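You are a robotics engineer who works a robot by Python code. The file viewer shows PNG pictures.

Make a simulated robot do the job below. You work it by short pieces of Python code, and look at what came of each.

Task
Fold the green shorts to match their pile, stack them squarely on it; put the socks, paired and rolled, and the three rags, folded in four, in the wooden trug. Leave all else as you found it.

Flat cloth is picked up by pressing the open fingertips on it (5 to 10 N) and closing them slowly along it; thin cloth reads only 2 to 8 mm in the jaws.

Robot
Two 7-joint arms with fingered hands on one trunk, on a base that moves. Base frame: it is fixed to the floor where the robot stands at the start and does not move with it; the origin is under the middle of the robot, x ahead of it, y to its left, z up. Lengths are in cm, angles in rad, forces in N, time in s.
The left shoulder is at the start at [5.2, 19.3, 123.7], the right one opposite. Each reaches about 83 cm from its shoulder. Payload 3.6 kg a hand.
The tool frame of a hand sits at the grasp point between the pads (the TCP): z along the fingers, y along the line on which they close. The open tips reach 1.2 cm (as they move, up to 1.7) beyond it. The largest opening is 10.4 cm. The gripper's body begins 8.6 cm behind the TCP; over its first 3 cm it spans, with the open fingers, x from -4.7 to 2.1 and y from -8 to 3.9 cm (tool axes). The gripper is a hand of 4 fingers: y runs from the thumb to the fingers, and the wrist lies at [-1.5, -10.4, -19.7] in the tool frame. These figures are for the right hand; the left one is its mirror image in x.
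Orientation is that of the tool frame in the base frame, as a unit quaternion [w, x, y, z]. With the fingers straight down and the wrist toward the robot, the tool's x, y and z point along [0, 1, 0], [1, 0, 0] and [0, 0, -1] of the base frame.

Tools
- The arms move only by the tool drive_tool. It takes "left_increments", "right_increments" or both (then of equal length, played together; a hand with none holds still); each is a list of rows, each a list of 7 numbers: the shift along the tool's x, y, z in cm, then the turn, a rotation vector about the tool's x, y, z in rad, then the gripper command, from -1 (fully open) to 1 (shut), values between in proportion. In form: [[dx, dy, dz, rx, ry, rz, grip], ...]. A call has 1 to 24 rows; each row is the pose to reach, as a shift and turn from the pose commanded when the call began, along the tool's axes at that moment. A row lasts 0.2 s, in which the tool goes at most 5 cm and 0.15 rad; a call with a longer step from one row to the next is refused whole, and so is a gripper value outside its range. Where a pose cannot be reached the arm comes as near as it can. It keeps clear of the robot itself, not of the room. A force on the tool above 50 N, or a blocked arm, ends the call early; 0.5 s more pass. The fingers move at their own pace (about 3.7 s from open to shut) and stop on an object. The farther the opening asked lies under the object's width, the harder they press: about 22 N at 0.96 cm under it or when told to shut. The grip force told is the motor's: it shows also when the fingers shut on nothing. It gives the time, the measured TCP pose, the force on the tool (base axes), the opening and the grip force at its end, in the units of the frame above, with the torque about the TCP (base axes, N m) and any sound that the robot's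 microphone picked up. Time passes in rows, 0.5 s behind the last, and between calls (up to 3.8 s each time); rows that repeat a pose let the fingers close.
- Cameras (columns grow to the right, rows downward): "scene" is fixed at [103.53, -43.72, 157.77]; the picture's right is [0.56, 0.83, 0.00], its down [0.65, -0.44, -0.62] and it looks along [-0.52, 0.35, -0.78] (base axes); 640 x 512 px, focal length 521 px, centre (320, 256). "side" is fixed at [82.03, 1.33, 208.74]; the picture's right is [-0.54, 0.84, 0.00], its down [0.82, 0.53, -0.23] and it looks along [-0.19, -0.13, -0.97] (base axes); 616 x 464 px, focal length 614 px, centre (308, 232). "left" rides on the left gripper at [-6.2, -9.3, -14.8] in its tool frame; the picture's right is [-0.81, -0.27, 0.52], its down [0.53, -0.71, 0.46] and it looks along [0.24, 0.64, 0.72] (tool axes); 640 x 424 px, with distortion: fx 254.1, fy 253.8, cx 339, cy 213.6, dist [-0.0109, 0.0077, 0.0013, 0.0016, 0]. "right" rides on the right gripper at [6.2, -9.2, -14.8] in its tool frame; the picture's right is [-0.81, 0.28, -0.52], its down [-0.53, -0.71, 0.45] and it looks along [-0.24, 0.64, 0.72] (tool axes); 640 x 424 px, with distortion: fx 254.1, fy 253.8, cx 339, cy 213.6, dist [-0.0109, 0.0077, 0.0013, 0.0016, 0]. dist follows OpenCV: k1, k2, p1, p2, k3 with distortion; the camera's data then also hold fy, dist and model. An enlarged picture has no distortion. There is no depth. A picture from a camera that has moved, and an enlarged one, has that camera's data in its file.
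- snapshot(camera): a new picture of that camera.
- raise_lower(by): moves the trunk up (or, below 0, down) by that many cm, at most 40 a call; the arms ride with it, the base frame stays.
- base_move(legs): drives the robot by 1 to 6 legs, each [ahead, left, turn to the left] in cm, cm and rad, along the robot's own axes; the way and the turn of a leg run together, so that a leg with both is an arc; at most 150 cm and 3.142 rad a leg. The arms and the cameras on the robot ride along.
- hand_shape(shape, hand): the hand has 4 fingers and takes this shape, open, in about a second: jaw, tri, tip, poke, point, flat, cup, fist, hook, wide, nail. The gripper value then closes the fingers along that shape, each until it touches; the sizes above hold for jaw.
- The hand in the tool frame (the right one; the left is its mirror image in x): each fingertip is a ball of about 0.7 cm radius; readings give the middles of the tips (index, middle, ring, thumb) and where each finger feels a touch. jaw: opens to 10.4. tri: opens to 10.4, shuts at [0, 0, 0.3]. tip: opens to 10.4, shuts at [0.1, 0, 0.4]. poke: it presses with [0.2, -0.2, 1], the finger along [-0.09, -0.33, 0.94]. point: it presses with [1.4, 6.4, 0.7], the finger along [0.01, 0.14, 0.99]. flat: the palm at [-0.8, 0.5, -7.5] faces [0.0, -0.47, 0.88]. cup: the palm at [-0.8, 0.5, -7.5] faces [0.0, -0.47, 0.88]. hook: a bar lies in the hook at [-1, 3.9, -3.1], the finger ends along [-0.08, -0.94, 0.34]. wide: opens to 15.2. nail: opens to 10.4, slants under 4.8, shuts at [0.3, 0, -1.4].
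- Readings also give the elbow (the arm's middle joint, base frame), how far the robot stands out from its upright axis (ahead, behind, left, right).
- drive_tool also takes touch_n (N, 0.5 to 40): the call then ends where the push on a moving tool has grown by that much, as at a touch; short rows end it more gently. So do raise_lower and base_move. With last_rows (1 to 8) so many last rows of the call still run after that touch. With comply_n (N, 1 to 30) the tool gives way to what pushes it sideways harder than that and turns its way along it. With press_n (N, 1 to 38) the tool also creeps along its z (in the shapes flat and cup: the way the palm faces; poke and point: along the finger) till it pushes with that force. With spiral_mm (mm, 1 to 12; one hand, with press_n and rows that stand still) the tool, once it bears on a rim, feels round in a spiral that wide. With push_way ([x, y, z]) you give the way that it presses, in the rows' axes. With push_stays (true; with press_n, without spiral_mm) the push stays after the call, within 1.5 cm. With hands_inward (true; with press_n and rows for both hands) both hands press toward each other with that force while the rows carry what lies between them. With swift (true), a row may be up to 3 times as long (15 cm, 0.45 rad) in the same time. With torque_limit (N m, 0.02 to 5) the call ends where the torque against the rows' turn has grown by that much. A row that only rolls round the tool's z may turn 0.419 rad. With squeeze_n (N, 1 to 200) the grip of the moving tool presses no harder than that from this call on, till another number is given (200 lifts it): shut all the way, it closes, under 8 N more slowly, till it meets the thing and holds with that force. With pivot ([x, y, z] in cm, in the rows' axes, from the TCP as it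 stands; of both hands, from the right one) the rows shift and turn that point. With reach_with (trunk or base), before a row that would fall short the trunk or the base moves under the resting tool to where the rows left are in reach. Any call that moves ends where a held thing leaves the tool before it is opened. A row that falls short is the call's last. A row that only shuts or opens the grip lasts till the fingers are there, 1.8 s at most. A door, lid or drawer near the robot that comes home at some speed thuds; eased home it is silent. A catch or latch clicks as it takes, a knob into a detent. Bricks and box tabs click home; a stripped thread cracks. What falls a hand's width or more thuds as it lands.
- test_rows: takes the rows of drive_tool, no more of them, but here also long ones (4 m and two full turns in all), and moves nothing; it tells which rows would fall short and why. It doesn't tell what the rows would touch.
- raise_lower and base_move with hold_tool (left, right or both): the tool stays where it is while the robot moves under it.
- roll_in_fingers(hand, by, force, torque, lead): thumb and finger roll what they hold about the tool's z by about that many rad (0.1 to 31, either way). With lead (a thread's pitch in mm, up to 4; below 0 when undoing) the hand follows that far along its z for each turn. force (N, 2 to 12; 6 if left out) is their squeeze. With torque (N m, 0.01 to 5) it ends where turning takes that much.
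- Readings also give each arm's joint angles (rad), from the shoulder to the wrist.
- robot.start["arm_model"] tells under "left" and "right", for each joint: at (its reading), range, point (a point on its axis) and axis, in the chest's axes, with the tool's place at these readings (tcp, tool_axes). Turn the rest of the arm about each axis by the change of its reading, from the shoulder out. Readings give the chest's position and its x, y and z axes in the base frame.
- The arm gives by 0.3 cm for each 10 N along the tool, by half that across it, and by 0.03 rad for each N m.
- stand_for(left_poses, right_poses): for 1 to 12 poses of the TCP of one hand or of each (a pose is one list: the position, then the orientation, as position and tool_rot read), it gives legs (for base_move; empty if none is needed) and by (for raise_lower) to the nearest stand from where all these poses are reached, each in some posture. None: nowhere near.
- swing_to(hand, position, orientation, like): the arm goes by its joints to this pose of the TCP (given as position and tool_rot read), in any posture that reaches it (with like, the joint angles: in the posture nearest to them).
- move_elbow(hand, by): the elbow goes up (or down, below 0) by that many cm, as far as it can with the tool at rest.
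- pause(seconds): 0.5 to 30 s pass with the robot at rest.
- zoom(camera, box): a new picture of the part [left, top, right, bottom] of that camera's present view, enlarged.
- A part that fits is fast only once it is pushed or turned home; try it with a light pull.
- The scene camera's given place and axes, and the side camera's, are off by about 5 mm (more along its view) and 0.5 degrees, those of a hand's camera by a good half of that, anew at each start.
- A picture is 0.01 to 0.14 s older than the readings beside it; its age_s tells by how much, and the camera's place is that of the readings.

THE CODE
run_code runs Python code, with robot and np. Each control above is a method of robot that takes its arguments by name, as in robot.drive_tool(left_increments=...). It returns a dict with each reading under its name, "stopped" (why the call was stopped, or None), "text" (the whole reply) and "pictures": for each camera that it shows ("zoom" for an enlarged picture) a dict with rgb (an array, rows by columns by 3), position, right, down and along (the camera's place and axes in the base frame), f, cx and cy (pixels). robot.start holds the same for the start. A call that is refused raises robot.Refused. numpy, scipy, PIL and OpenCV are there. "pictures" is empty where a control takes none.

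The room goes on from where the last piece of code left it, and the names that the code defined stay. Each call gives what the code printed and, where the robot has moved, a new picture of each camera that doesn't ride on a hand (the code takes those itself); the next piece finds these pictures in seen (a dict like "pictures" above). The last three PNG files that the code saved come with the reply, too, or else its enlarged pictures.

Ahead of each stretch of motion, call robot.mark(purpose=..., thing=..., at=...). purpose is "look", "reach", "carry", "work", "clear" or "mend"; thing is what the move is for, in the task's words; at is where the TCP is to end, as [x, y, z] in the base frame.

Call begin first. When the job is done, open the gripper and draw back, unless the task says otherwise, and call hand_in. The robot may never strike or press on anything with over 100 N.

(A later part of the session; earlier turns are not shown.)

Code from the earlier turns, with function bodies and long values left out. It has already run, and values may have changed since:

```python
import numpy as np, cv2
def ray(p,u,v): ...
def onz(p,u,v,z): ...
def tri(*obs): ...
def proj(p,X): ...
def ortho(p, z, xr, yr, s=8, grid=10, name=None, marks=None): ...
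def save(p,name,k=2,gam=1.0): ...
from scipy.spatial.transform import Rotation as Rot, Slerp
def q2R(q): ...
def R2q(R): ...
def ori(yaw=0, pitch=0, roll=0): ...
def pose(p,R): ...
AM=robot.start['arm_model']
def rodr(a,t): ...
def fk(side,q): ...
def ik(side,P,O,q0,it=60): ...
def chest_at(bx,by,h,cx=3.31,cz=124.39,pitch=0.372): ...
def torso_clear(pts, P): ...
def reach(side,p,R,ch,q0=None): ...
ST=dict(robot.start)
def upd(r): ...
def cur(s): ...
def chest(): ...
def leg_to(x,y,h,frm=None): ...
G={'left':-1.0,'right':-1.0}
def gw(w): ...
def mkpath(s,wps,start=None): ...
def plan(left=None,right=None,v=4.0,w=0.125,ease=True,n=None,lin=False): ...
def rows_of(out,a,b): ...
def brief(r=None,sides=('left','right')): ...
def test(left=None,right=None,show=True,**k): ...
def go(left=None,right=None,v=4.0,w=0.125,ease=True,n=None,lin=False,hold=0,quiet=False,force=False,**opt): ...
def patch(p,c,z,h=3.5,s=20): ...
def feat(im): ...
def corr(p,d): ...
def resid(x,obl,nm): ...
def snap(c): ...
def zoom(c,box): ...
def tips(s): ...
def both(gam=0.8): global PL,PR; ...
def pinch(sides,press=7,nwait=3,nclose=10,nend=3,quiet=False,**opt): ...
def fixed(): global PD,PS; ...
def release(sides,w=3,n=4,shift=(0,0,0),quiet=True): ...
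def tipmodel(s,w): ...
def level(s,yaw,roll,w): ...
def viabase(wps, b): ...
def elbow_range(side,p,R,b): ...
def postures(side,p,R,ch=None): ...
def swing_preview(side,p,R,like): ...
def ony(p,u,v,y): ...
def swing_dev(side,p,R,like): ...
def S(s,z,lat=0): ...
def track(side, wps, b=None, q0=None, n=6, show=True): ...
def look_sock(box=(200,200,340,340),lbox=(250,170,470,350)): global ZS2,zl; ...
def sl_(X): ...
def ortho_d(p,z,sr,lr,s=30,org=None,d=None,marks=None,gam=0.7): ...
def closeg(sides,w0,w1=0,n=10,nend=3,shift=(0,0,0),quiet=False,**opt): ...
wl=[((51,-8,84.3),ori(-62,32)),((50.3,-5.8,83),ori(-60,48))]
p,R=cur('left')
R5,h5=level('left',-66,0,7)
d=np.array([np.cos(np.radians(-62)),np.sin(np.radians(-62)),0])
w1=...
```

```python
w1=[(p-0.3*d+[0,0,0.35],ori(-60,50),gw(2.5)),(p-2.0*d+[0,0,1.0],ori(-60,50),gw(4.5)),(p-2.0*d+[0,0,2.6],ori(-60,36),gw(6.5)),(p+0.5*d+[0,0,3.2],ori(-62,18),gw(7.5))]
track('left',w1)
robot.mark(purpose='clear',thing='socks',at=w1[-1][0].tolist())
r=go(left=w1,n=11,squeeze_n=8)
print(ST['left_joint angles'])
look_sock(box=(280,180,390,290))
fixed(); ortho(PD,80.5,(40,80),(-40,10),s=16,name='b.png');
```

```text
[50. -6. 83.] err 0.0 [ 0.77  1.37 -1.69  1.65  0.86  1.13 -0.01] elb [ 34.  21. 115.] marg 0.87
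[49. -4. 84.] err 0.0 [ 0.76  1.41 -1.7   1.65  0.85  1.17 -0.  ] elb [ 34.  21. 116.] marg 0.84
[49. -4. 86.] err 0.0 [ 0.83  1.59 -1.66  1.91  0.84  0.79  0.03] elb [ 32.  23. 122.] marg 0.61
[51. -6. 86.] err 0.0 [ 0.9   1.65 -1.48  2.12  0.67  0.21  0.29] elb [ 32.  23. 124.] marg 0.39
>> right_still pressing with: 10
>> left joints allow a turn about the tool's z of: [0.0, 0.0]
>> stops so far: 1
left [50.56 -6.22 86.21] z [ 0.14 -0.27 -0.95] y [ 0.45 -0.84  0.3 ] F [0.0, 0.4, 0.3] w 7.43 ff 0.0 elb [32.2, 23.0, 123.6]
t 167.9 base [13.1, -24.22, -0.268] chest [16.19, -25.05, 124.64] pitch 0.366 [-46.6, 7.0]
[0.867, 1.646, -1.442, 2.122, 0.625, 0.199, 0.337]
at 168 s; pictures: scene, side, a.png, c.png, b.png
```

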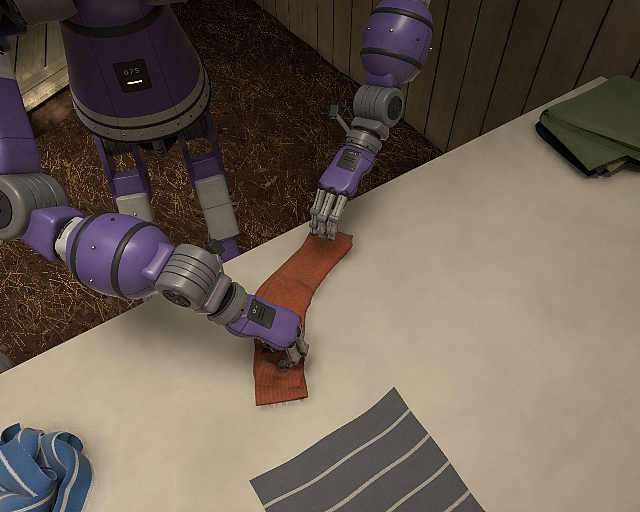

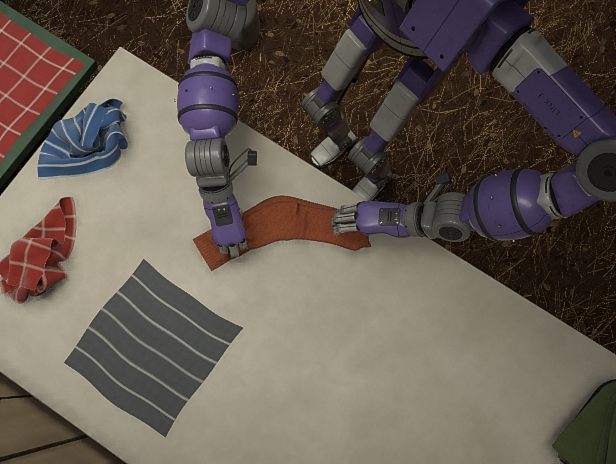

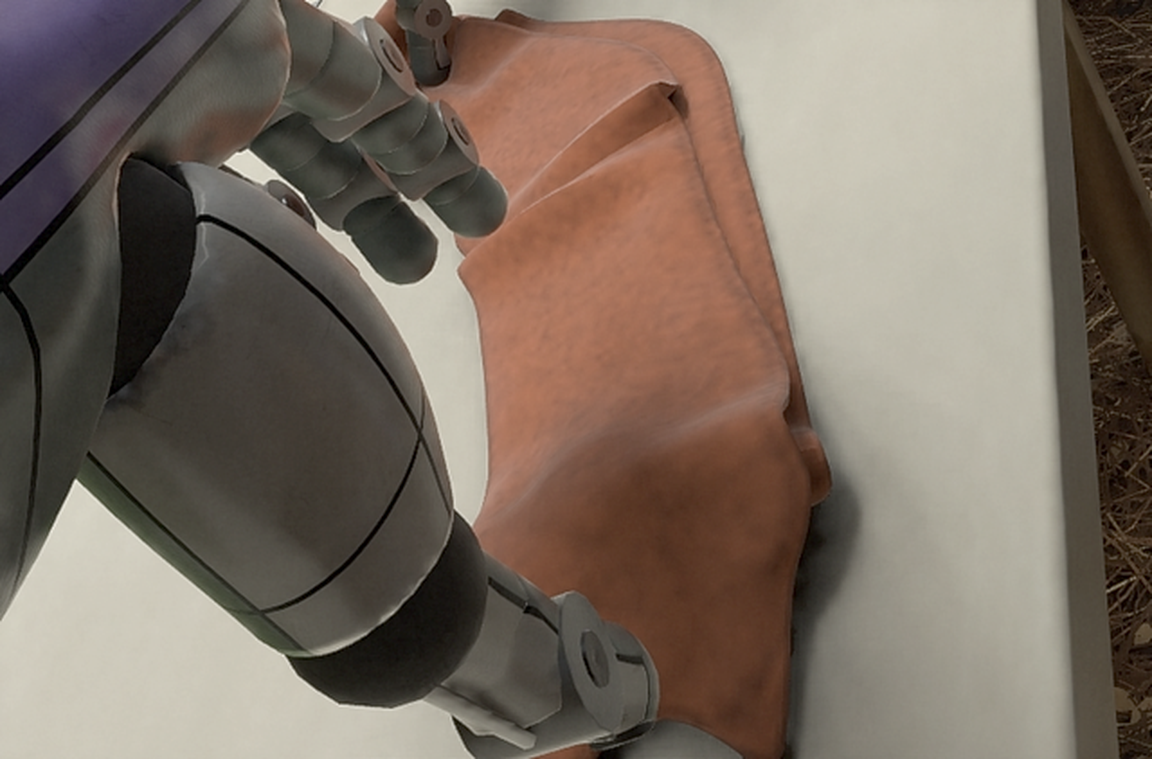

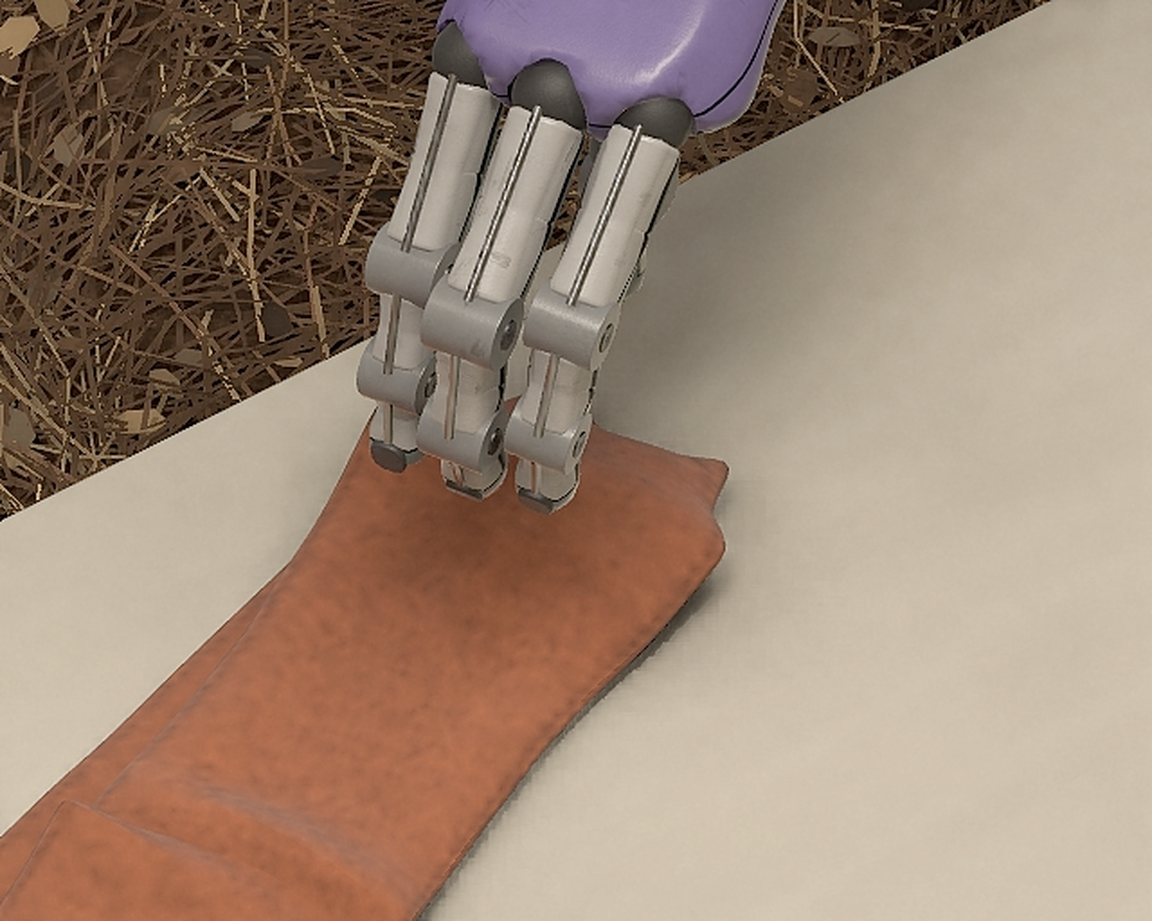

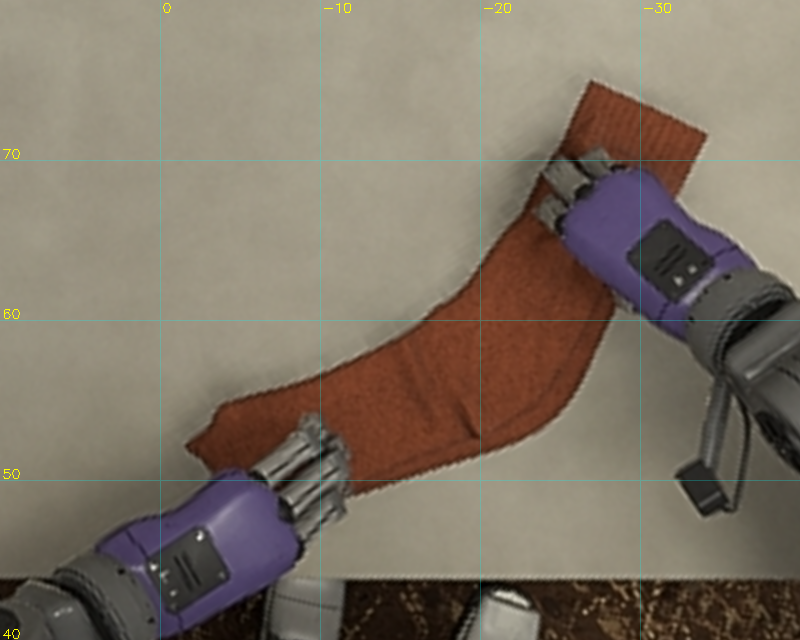

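```python
both(0.7)
zl=zoom('left',(280,200,560,424)); save(zl,'a.png',1.8,0.55)
u,v,_=proj(PR,np.array([51,-6,81.])); print(u,v)
zr=zoom('right',(max(0,u-60),max(0,v-45),u+60,v+45)); save(zr,'b.png',1.8,0.6)
ortho(PL,81.5,(42,62),(-20,6),s=36,grid=2,name='c.png');
```

```text
11.86088207683133 8.065939530696966
at 168 s; pictures: a.png, b.png, c.png
```

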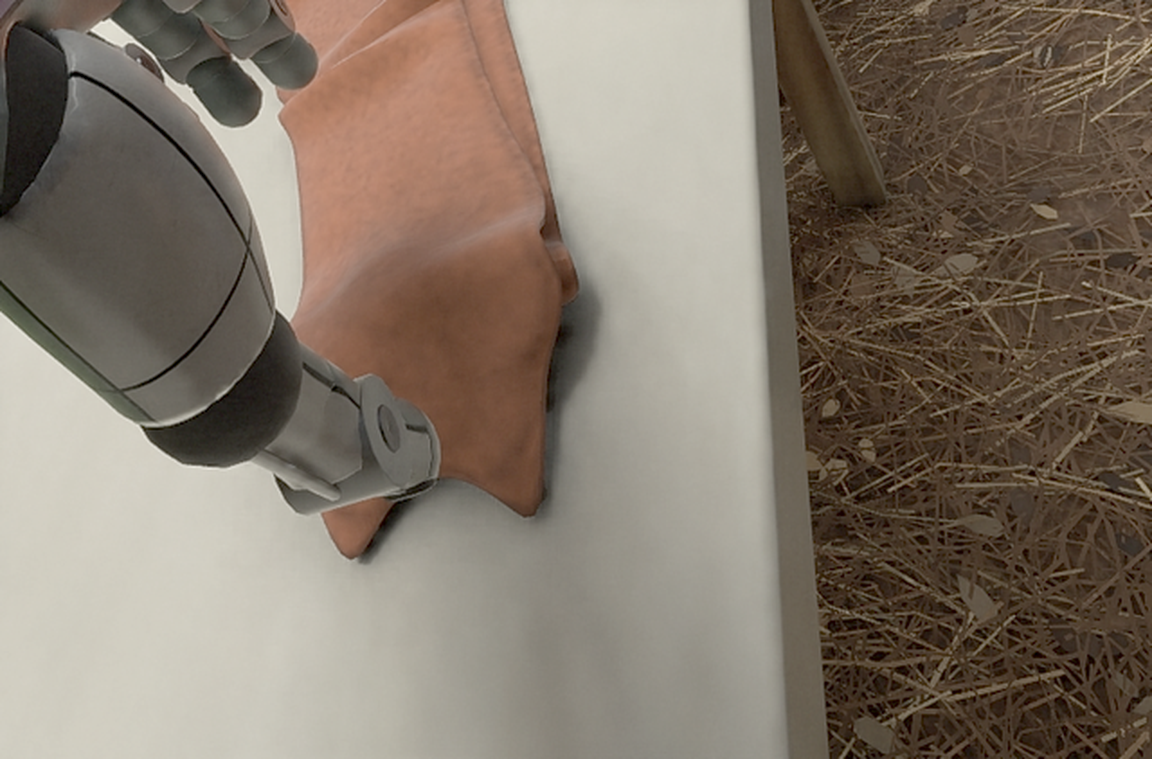

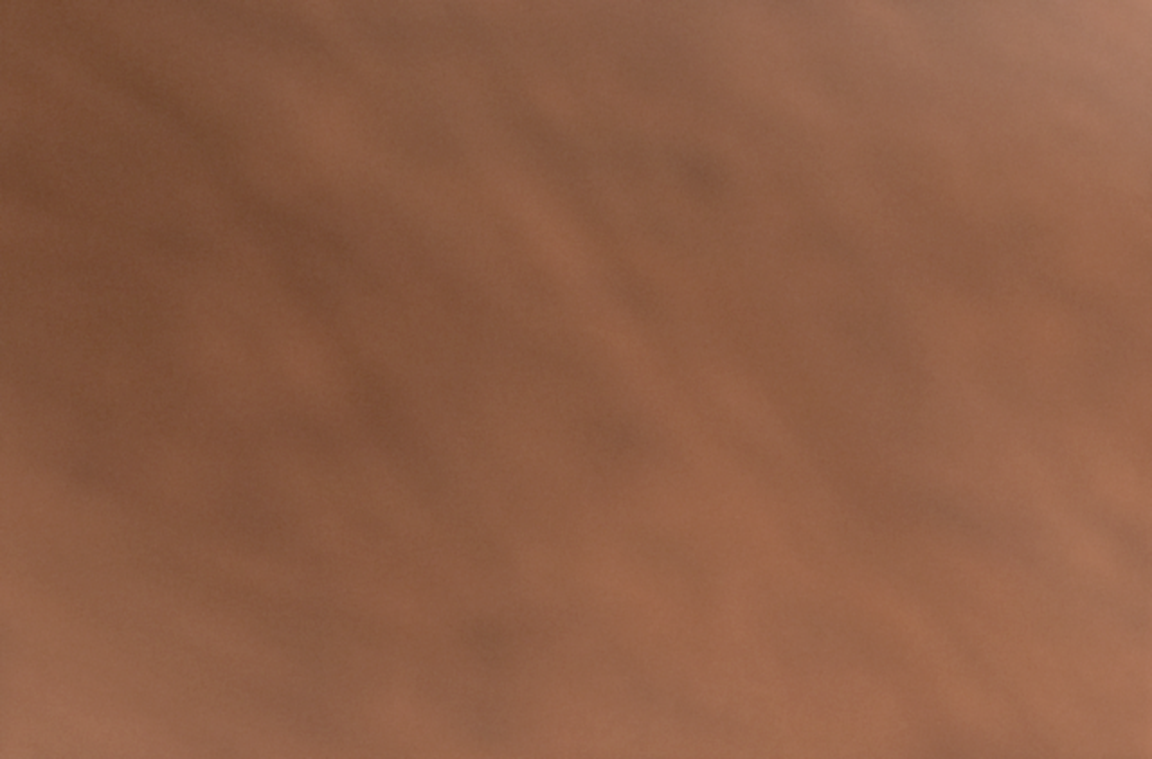

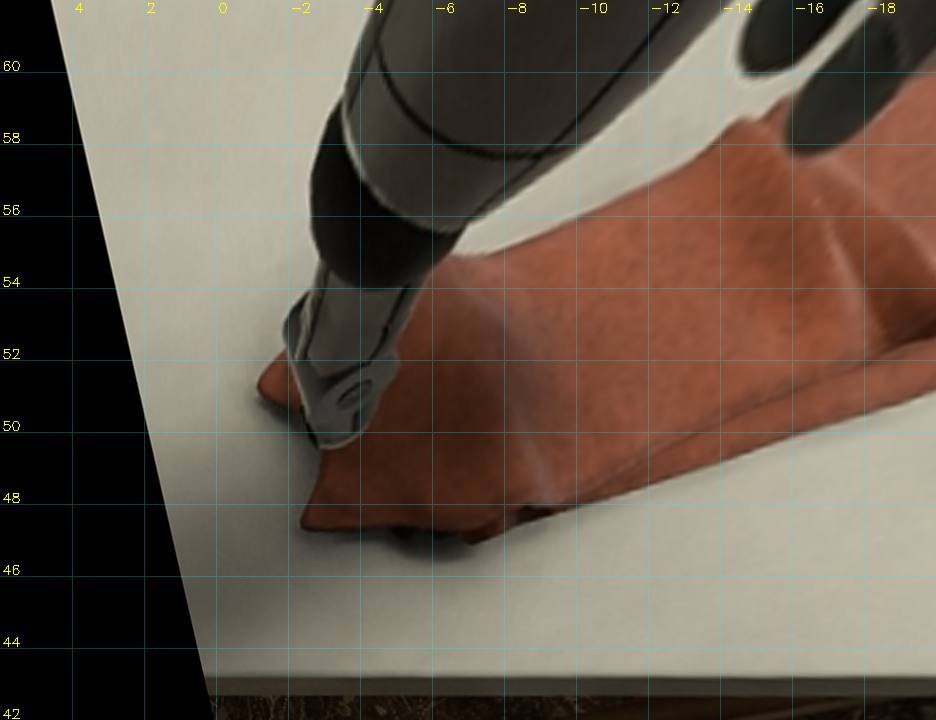

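```python
def dv(yaw): return np.array([np.cos(np.radians(yaw)),np.sin(np.radians(yaw)),0])
def pinch_fwd(s,fwd,w0,w1=0,press=5,nwait=2,nclose=13,nend=3,**opt):
    # closes while the TCP goes forward (tool y) by fwd, so that the fingers stay where they are
    p,R=cur(s); y=R.apply([0,1,0]); y[2]=0; y/=np.linalg.norm(y); dd=R.inv().apply(y*fwd)
    fr=[0]*nwait+list(np.arange(1,nclose+1)/nclose)+[1]*nend
    rows=[[*(dd*f).tolist(),0,0,0,gw(w0+(w1-w0)*f)] for f in fr]
    r=upd(robot.drive_tool(**{s+'_increments':rows},press_n=press,**opt)); G[s]=gw(w1); brief(r,(s,)); return r
Y=-69; Rl,h=level('left',Y,0,7.4)
c=np.array([51.3,-8.25,81.9])
w1=[(c+[-0.1,0.3,1.8],ori(Y,4),gw(7.4)),(c,Rl,gw(7.4))]
track('left',w1)
robot.mark(purpose='reach',thing='socks',at=c.tolist())
r=go(left=w1,v=2.5)
print(tips('left'))
robot.mark(purpose='work',thing='socks',at=(c+3.2*dv(Y)).tolist())
r=pinch_fwd('left',3.2,7.4,press=5,squeeze_n=8)
print(ST['left_joint angles'])
look_sock(box=(270,180,380,290),lbox=(250,170,520,370))
```

```text
[51. -8. 84.] err 0.0 [ 0.35  1.48 -0.73  2.11 -1.68  0.34  2.59] elb [ 33.  22. 119.] marg 0.4
[51. -8. 82.] err 0.0 [ 0.37  1.4  -0.73  2.08 -1.82  0.43  2.69] elb [ 33.  22. 117.] marg 0.31
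>> right_still pressing with: 10
>> left joints allow a turn about the tool's z of: [0.0, -0.873]
>> stops so far: 1
left [51.35 -8.25 81.94] z [ 0.01 -0.02 -1.  ] y [ 0.36 -0.93  0.02] F [0.0, 0.4, 0.7] w 7.47 ff 0.1 elb [45.4, 14.9, 127.3]
t 171.3 base [13.1, -24.22, -0.268] chest [16.14, -25.01, 124.76] pitch 0.363 [-46.6, 7.0]
[[ 52.35 -12.75  81.64]
 [ 53.99 -12.01  81.62]
 [ 55.61 -11.39  82.02]
 [ 49.85  -4.04  81.52]]
>> left_mean force: [-0.19, 1.35, 5.39]
>> right_mean force: [0.83, 0.53, 9.75]
>> right_still pressing with: 10
>> left joints allow a turn about the tool's z of: [0.0, -0.698]
>> stops so far: 1
left [ 52.45 -11.24  81.33] z [ 0.01 -0.02 -1.  ] y [ 0.36 -0.93  0.03] F [-0.2, 1.1, 5.5] w 1.51 ff 8.0 elb [48.5, 11.1, 127.2]
t 175.4 base [13.1, -24.22, -0.268] chest [16.12, -25.04, 124.74] pitch 0.363 [-46.6, 7.0]
[-0.899, 2.239, 0.141, 2.054, 2.035, 0.311, -0.695]
at 175 s; pictures: scene, side, b.png, a.png, c.png
```

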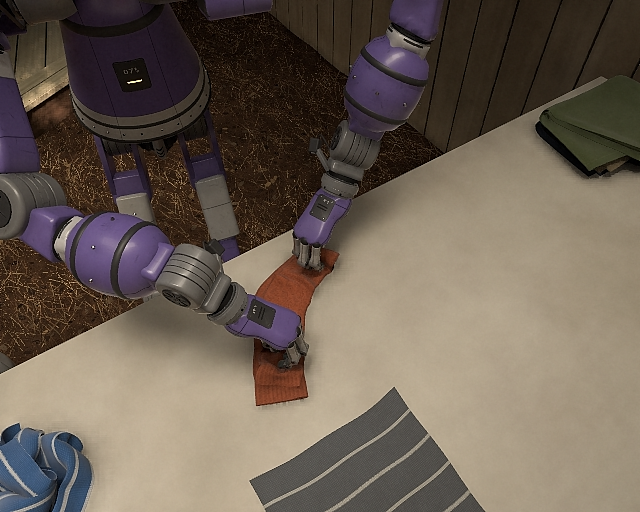

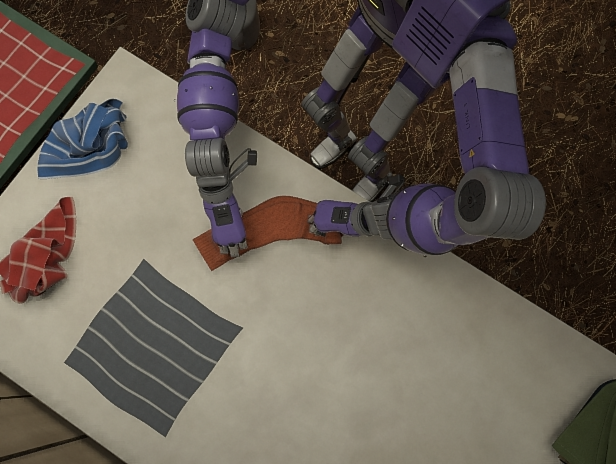

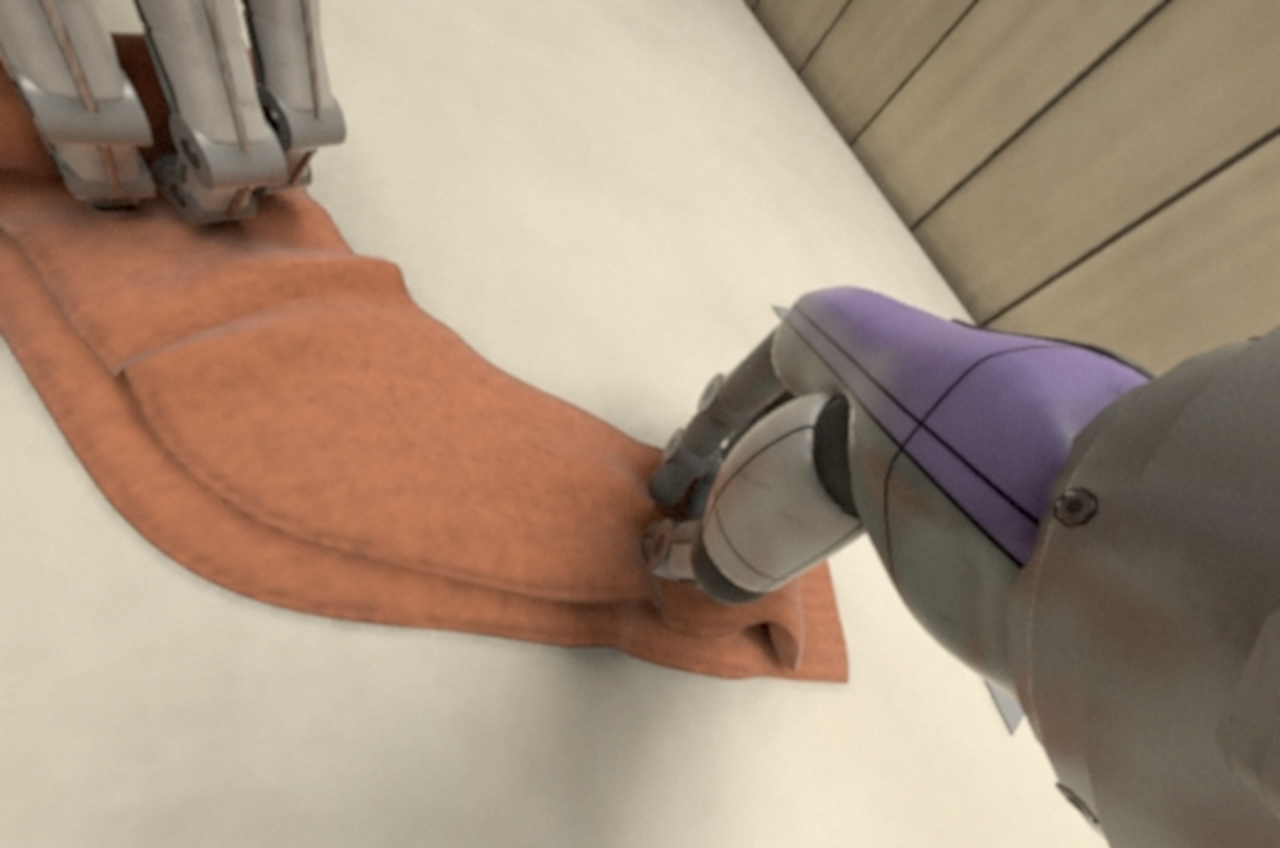

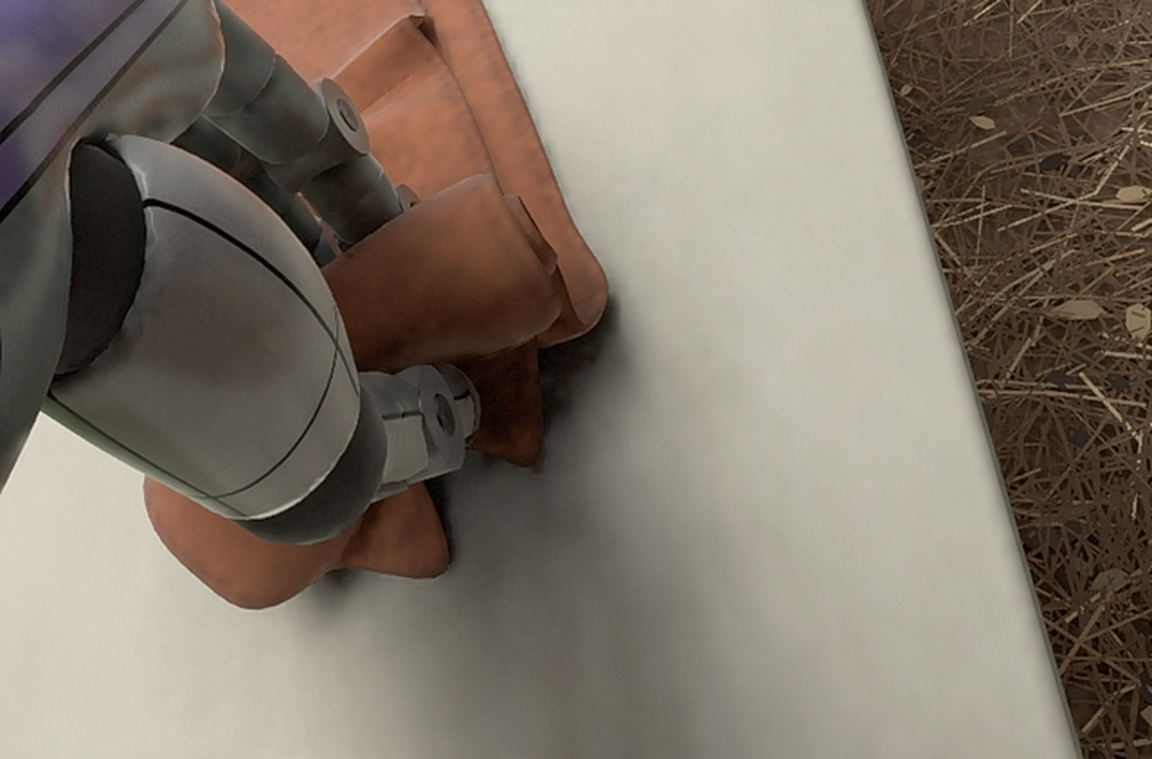

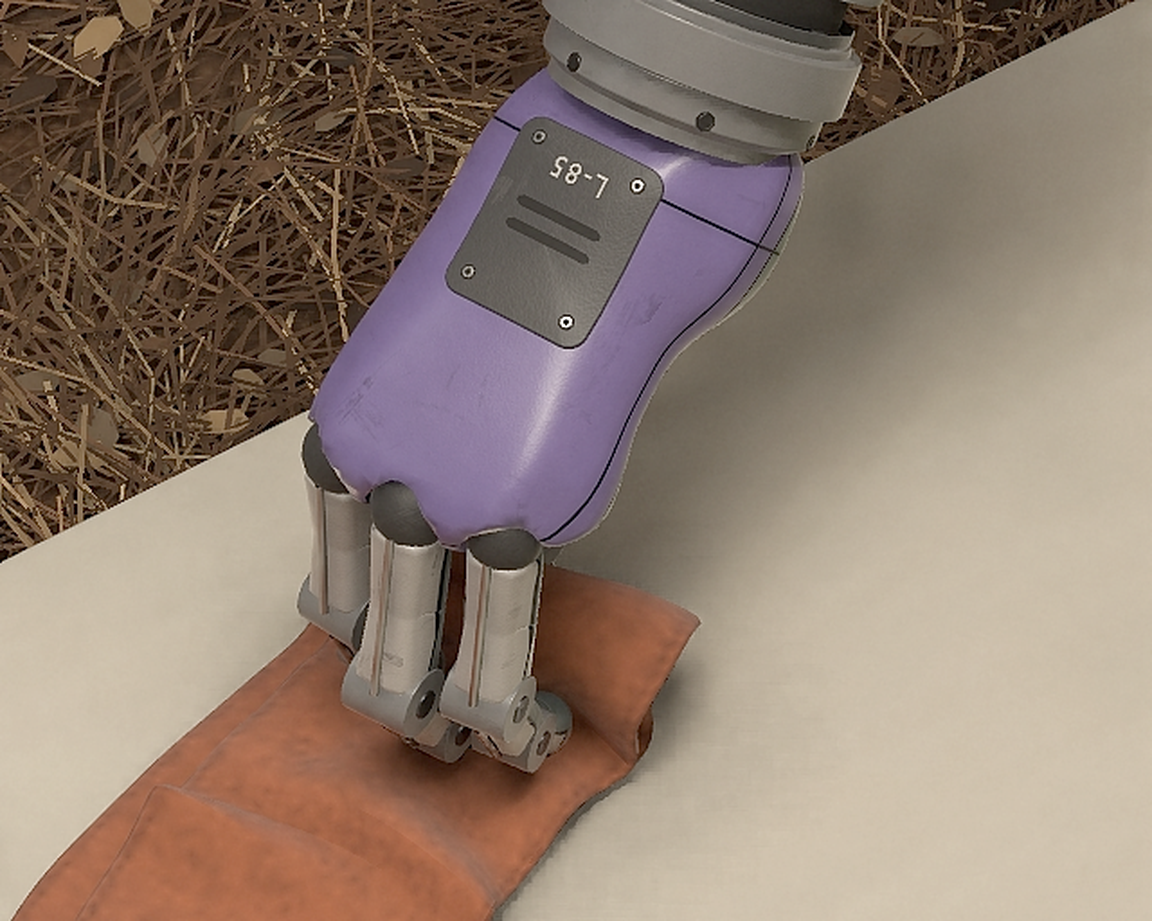

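```python
print(np.array(AM['left']['range']).round(2))
p,R=cur('left'); d=dv(Y)
w2=[(p+1.0*d+[0,0,1.3],ori(Y,18),1),(p+1.0*d+[0,0,1.9],ori(Y,38),1),(p-0.3*d+[0,0,1.7],ori(Y,53),1)]
track('left',w2); test(left=w2,v=2)
print(tips('left'))
```

```text
[[-1.15  2.97]
 [-0.4   2.57]
 [-2.57  2.57]
 [ 0.03  2.51]
 [-2.86  2.86]
 [-2.01  2.01]
 [-3.    3.  ]]
[ 53. -12.  83.] err 0.0 [-1.02  2.02  0.26  1.99  1.4   0.46 -0.27] elb [ 44.  16. 124.] marg 0.13
[ 53. -12.  83.] err 1.4 [-1.11  2.26  0.    1.85  1.41  1.14 -0.22] elb [ 49.  11. 123.] marg 0.04
[ 52. -11.  83.] err 8.0 [-1.11  1.91  0.23  1.78  1.06  1.03 -0.15] elb [ 48.  12. 123.] marg 0.04
N 9 | left hand would fall short: row 6, 7, 8, 9 (row 6: joint 1 at its end (1 is at the shoulder); short by 0.0 cm and 0.052 rad; another posture of the arm reaches the last pose; with reach_with the robot looks for a place from which the rows are in reach)
[[ 52.36 -12.47  81.05]
 [ 53.93 -12.08  81.1 ]
 [ 55.49 -11.2   81.45]
 [ 52.02 -10.45  81.2 ]]
at 175 s; pictures: scene, side
```

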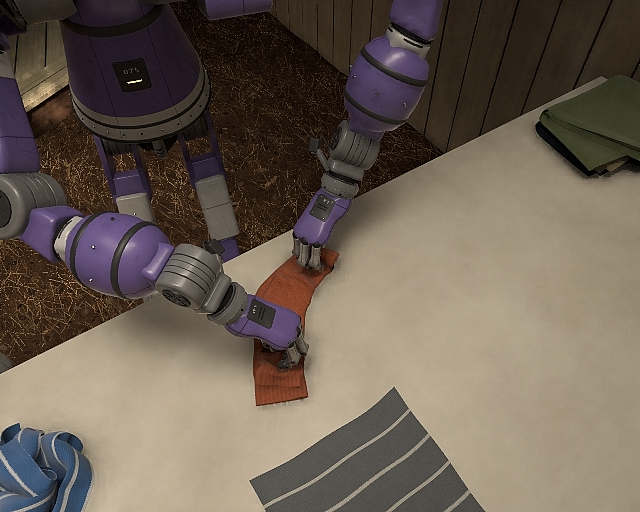

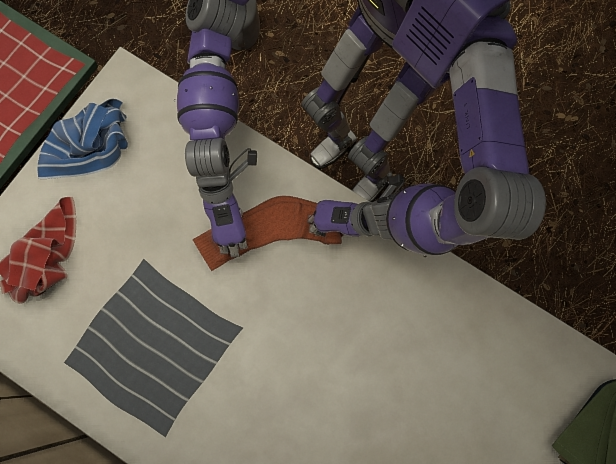

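```python
def selfmotion(side,sgn,steps=120,b=None,show=6,q0=None):
    cp,C=chest() if b is None else chest_at(*b)
    q=np.array(ST[side+'_joint angles'] if q0 is None else q0); P,O,_,_=fk(side,q); lo,hi=np.array(AM[side]['range']).T; prev=None
    for k in range(steps):
        p,o,pts,ax=fk(side,q); J=np.vstack([np.cross(ax,p-pts).T,20*ax.T]); nv=np.linalg.svd(J)[2][-1]
        if prev is None: nv*=sgn*np.sign(nv[0])
        elif nv@prev<0: nv=-nv
        prev=nv; q=q+0.06*nv
        if (q<lo).any() or (q>hi).any(): print('limit',q.round(2),(C@pts[3]+cp).round(1)); break
        q,e,pts=ik(side,P,O,q)
        if k%show==0: print(k,q.round(2),(C@pts[3]+cp).round(1),round(e,2))
selfmotion('left',1); print(); selfmotion('left',-1)
cp,C=chest(); print([ (cp+C@np.array(x)).round(1) for x in AM['left']['point'][:3]])
```

```text
0 [-0.89  2.26  0.12  2.05  2.01  0.33 -0.66] [ 48.8  10.5 127.5] 0.01
6 [-0.88  2.45 -0.02  2.05  1.94  0.52 -0.46] [ 51.2   6.  129. ] 0.05
12 [-0.88  2.53 -0.07  2.05  1.94  0.6  -0.41] [ 52.    3.8 129.3] 0.03
18 [-0.88  2.53 -0.07  2.05  1.94  0.6  -0.41] [ 52.    3.8 129.3] 0.03
24 [-0.88  2.53 -0.07  2.05  1.94  0.6  -0.41] [ 52.    3.8 129.3] 0.03
30 [-0.88  2.53 -0.07  2.05  1.94  0.6  -0.41] [ 52.    3.8 129.3] 0.03
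36 [-0.88  2.53 -0.07  2.05  1.94  0.6  -0.41] [ 52.    3.8 129.3] 0.03
42 [-0.88  2.53 -0.07  2.05  1.94  0.6  -0.41] [ 52.    3.8 129.3] 0.03
48 [-0.88  2.53 -0.07  2.05  1.94  0.6  -0.41] [ 52.    3.8 129.3] 0.03
54 [-0.88  2.53 -0.07  2.05  1.94  0.6  -0.41] [ 52.    3.8 129.3] 0.03
60 [-0.88  2.53 -0.07  2.05  1.94  0.6  -0.41] [ 52.    3.8 129.3] 0.03
66 [-0.88  2.53 -0.07  2.05  1.94  0.6  -0.41] [ 52.    3.8 129.3] 0.03
72 [-0.88  2.53 -0.07  2.05  1.94  0.6  -0.41] [ 52.    3.8 129.3] 0.03
78 [-0.88  2.53 -0.07  2.05  1.94  0.6  -0.41] [ 52.    3.8 129.3] 0.03
84 [-0.88  2.53 -0.07  2.05  1.94  0.6  -0.41] [ 52.    3.8 129.3] 0.03
90 [-0.88  2.53 -0.07  2.05  1.94  0.6  -0.41] [ 52.    3.8 129.3] 0.03
96 [-0.88  2.53 -0.07  2.05  1.94  0.6  -0.41] [ 52.    3.8 129.3] 0.03
102 [-0.88  2.53 -0.07  2.05  1.94  0.6  -0.41] [ 52.    3.8 129.3] 0.03
108 [-0.88  2.53 -0.07  2.05  1.94  0.6  -0.41] [ 52.    3.8 129.3] 0.03
114 [-0.88  2.53 -0.07  2.05  1.94  0.6  -0.41] [ 52.    3.8 129.3] 0.03

0 [-0.9   2.21  0.16  2.05  2.06  0.29 -0.73] [ 48.1  11.7 127. ] 0.01
6 [-0.94  2.11  0.27  2.05  2.24  0.19 -0.98] [ 46.4  13.8 125.7] 0.02
12 [-0.98  2.06  0.34  2.05  2.47  0.15 -1.24] [ 45.5  14.9 124.9] 0.01
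18 [-1.01  2.02  0.39  2.05  2.7   0.13 -1.51] [ 44.8  15.7 124.2] 0.04
limit [-1.03  2.    0.42  2.05  2.86  0.12 -1.68] [ 44.5  15.9 124. ]
[array([ 21.3, -13.5, 124. ]), array([ 23.1,  -7. , 124. ]), array([ 30. ,  -2.3, 119.8])]
at 175 s; pictures: none, as the robot has not moved
```

```python
lo,hi=np.array(AM['left']['range']).T
def simpath(side,q,seq,n=5):
    # seq: list of (pos,R,base); min-norm IK through them
    lo,hi=np.array(AM[side]['range']).T; out=[]
    for (p0,R0,b0),(p1,R1,b1) in zip(seq[:-1],seq[1:]):
        sl=Slerp([0,1],Rot.concatenate([R0,R1])); me=0; mm=9; tot=0
        for t in np.linspace(0,1,n+1)[1:]:
            cp,C=chest_at(*(np.array(b0)+(np.array(b1)-np.array(b0))*t))
            q2,e,pts=ik(side,C.T@(np.array(p0)+(np.array(p1)-np.array(p0))*t-cp),C.T@sl(t).as_matrix(),q,it=25); me=max(me,e); tot+=np.abs(q2-q).max(); q=q2
            mm=min(mm,np.minimum(q-lo,hi-q).min())
        out.append((q.copy(),me,mm,(C@pts[3]+cp),tot))
    return out
B0=tuple(ST['robot x, y, heading']); q0=np.array(ST['left_joint angles']); p,R=cur('left')
for B in [(13.1,-24.2,-0.268),(5,-22,-0.268),(5,-15,-0.268),(13,-10,-0.268),(8,-10,-0.5),(13,-10,-0.6),(13,0,-0.6),(5,0,-0.6),(13,-24,0),(5,-24,0),(13,-34,0),(20,-34,0),(13,-34,-0.268)]:
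    o=simpath('left',q0,[(p,R,B0),(p,R,B),(w2[0][0],w2[0][1],B),(w2[1][0],w2[1][1],B),(w2[2][0],w2[2][1],B)])
    print(B,o[0][0].round(2),o[0][3].round(0),'->',o[-1][0].round(2),o[-1][3].round(0),'err',round(max(x[1] for x in o),1),'marg',round(min(x[2] for x in o),2))
```

```text
(13.1, -24.2, -0.268) [-0.87  2.24  0.13  2.07  2.04  0.31 -0.7 ] [ 48.  11. 127.] -> [-1.11  2.22 -0.06  1.74  1.35  1.38 -0.27] [ 42.  18. 122.] err 6.5 marg 0.04
(5, -22, -0.268) [-1.11  2.13  0.63  1.8   2.06 -0.07 -0.75] [ 39.  15. 123.] -> [-1.11  1.75  0.81  2.    2.82 -0.17 -1.72] [ 31.  22. 122.] err 13.9 marg 0.04
(5, -15, -0.268) [-1.01  2.49  0.41  1.81  2.16  0.18 -0.55] [ 44.  13. 126.] -> [-1.11  2.53  0.07  1.74  1.63  1.27 -0.12] [ 45.  13. 123.] err 5.2 marg 0.04
(13, -10, -0.268) [-1.08  2.53  0.5   2.05  2.82  0.43 -1.22] [ 53.  17. 124.] -> [-1.11  2.53  0.13  1.98  1.68  1.2  -0.36] [ 53.  17. 123.] err 6.2 marg 0.04
(8, -10, -0.5) [-0.91  2.47  0.17  2.03  2.44  0.49 -0.69] [ 52.   9. 128.] -> [-1.11  2.41 -0.06  1.85  1.71  1.48 -0.36] [ 49.  19. 122.] err 6.8 marg 0.04
(13, -10, -0.6) [-0.92  2.39  0.07  2.23  2.52  0.72 -0.82] [ 59.   7. 127.] -> [-1.11  2.16 -0.08  1.99  1.61  1.43 -0.54] [ 53.  22. 122.] err 8.1 marg 0.04
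(13, 0, -0.6) [-1.04  2.53  0.37  2.12  2.82  0.67 -0.95] [ 59.  12. 125.] -> [-1.11  2.53  0.07  2.09  1.97  1.38 -0.46] [ 59.  13. 123.] err 6.8 marg 0.04
(5, 0, -0.6) [-0.98  2.53  0.35  1.89  2.76  0.42 -0.83] [ 51.  12. 127.] -> [-1.11  2.53  0.07  1.88  1.97  1.35 -0.28] [ 51.  13. 123.] err 5.5 marg 0.04
(13, -24, 0) [-1.02  2.49  0.43  1.92  2.    0.14 -0.61] [ 44.  13. 126.] -> [-1.11  2.53  0.09  1.76  1.37  1.23 -0.1 ] [ 44.  13. 123.] err 5.3 marg 0.04
(5, -24, 0) [-1.11  2.52  0.64  1.63  2.82 -0.15 -1.42] [ 37.  12. 124.] -> [-1.11  2.15  0.84  1.89  2.82 -0.13 -1.6 ] [ 29.  20. 123.] err 14.8 marg 0.04
(13, -34, 0) [-1.11  2.09  0.63  1.81  2.55 -0.24 -1.48] [ 35.  11. 123.] -> [-1.11  1.72  0.79  1.94  2.82 -0.48 -1.92] [ 25.  16. 122.] err 13.4 marg 0.04
(20, -34, 0) [-0.86  2.24  0.12  2.04  1.34  0.23 -0.22] [ 45.  10. 127.] -> [-1.11  2.39 -0.21  1.63  1.27  1.51 -0.21] [ 41.  13. 122.] err 8.3 marg 0.04
(13, -34, -0.268) [-1.09  1.61  0.63  1.94  2.15 -0.28 -1.24] [ 34.  12. 122.] -> [-0.1   0.89 -0.01  1.31  2.82 -1.26 -2.24] [ 23.   8. 105.] err 0.4 marg 0.04
at 175 s; pictures: none, as the robot has not moved
```

```python
for yw,rl,pt in [(-69,0,38),(-69,0,42),(-76,0,42),(-62,0,42),(-69,8,44),(-69,-8,44),(-76,8,46),(-76,-8,46),(-62,8,46),(-62,-8,46)]:
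    ww=[(p+0.8*d+[0,0,1.2],ori((Y+yw)/2,18,rl/2),1),(p-0.2*d+[0,0,1.5],ori(yw,pt,rl),1),(p-0.5*d+[0,0,1.8],ori(yw,pt,rl),gw(2.5)),(p-3*d+[0,0,2.6],ori(yw,pt,rl),gw(5))]
    print(yw,rl,pt,test(left=ww,v=2,show=False))
```

```text
N 8 | left hand would fall short: row 6, 7 (row 6: joint 1 at its end (1 is at the shoulder); short by 0.9 cm and 0.07 rad; another posture of the arm reaches the last pose; with reach_with the robot looks for a place from which the rows are in reach)
-69 0 38 False
N 9 | left hand would fall short: row 6, 7, 8, 9 (row 6: joint 1 at its end (1 is at the shoulder); short by 0.3 cm and 0.087 rad; another posture of the arm reaches the last pose; with reach_with the robot looks for a place from which the rows are in reach)
-69 0 42 False
N 9 | left hand would fall short: row 6, 7, 8, 9 (row 6: joint 1 at its end (1 is at the shoulder); short by 0.3 cm and 0.087 rad; another posture of the arm reaches the last pose; with reach_with the robot looks for a place from which the rows are in reach)
-76 0 42 False
N 9 | left hand would fall short: row 6, 7, 8, 9 (row 6: joint 1 at its end (1 is at the shoulder); short by 0.3 cm and 0.105 rad; another posture of the arm reaches the last pose; with reach_with the robot looks for a place from which the rows are in reach)
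-62 0 42 False
N 9 | left hand would fall short: row 6, 7, 8, 9 (row 6: joint 1 at its end (1 is at the shoulder); short by 0.4 cm and 0.122 rad; another posture of the arm reaches the last pose; with reach_with the robot looks for a place from which the rows are in reach)
-69 8 44 False
N 9 | left hand would fall short: row 6, 7, 8, 9 (row 6: joint 1 at its end (1 is at the shoulder); short by 0.3 cm and 0.122 rad; another posture of the arm reaches the last pose; with reach_with the robot looks for a place from which the rows are in reach)
-69 -8 44 False
N 9 | left hand would fall short: row 6, 7, 8, 9 (row 6: joint 1 at its end (1 is at the shoulder); short by 0.4 cm and 0.14 rad; another posture of the arm reaches the last pose; with reach_with the robot looks for a place from which the rows are in reach)
-76 8 46 False
N 10 | left hand would fall short: row 6, 7, 8, 9, 10 (row 6: joint 1 at its end (1 is at the shoulder); short by 0.1 cm and 0.052 rad; another posture of the arm reaches the last pose; with reach_with the robot looks for a place from which the rows are in reach)
-76 -8 46 False
N 10 | left hand would fall short: row 6, 7, 8, 9, 10 (row 6: joint 1 at its end (1 is at the shoulder); short by 0.2 cm and 0.087 rad; another posture of the arm reaches the last pose; with reach_with the robot looks for a place from which the rows are in reach)
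-62 8 46 False
N 9 | left hand would fall short: row 6, 7, 8, 9 (row 6: joint 1 at its end (1 is at the shoulder); short by 0.4 cm and 0.14 rad; another posture of the arm reaches the last pose; with reach_with the robot looks for a place from which the rows are in reach)
-62 -8 46 False
at 175 s; pictures: scene, side
```

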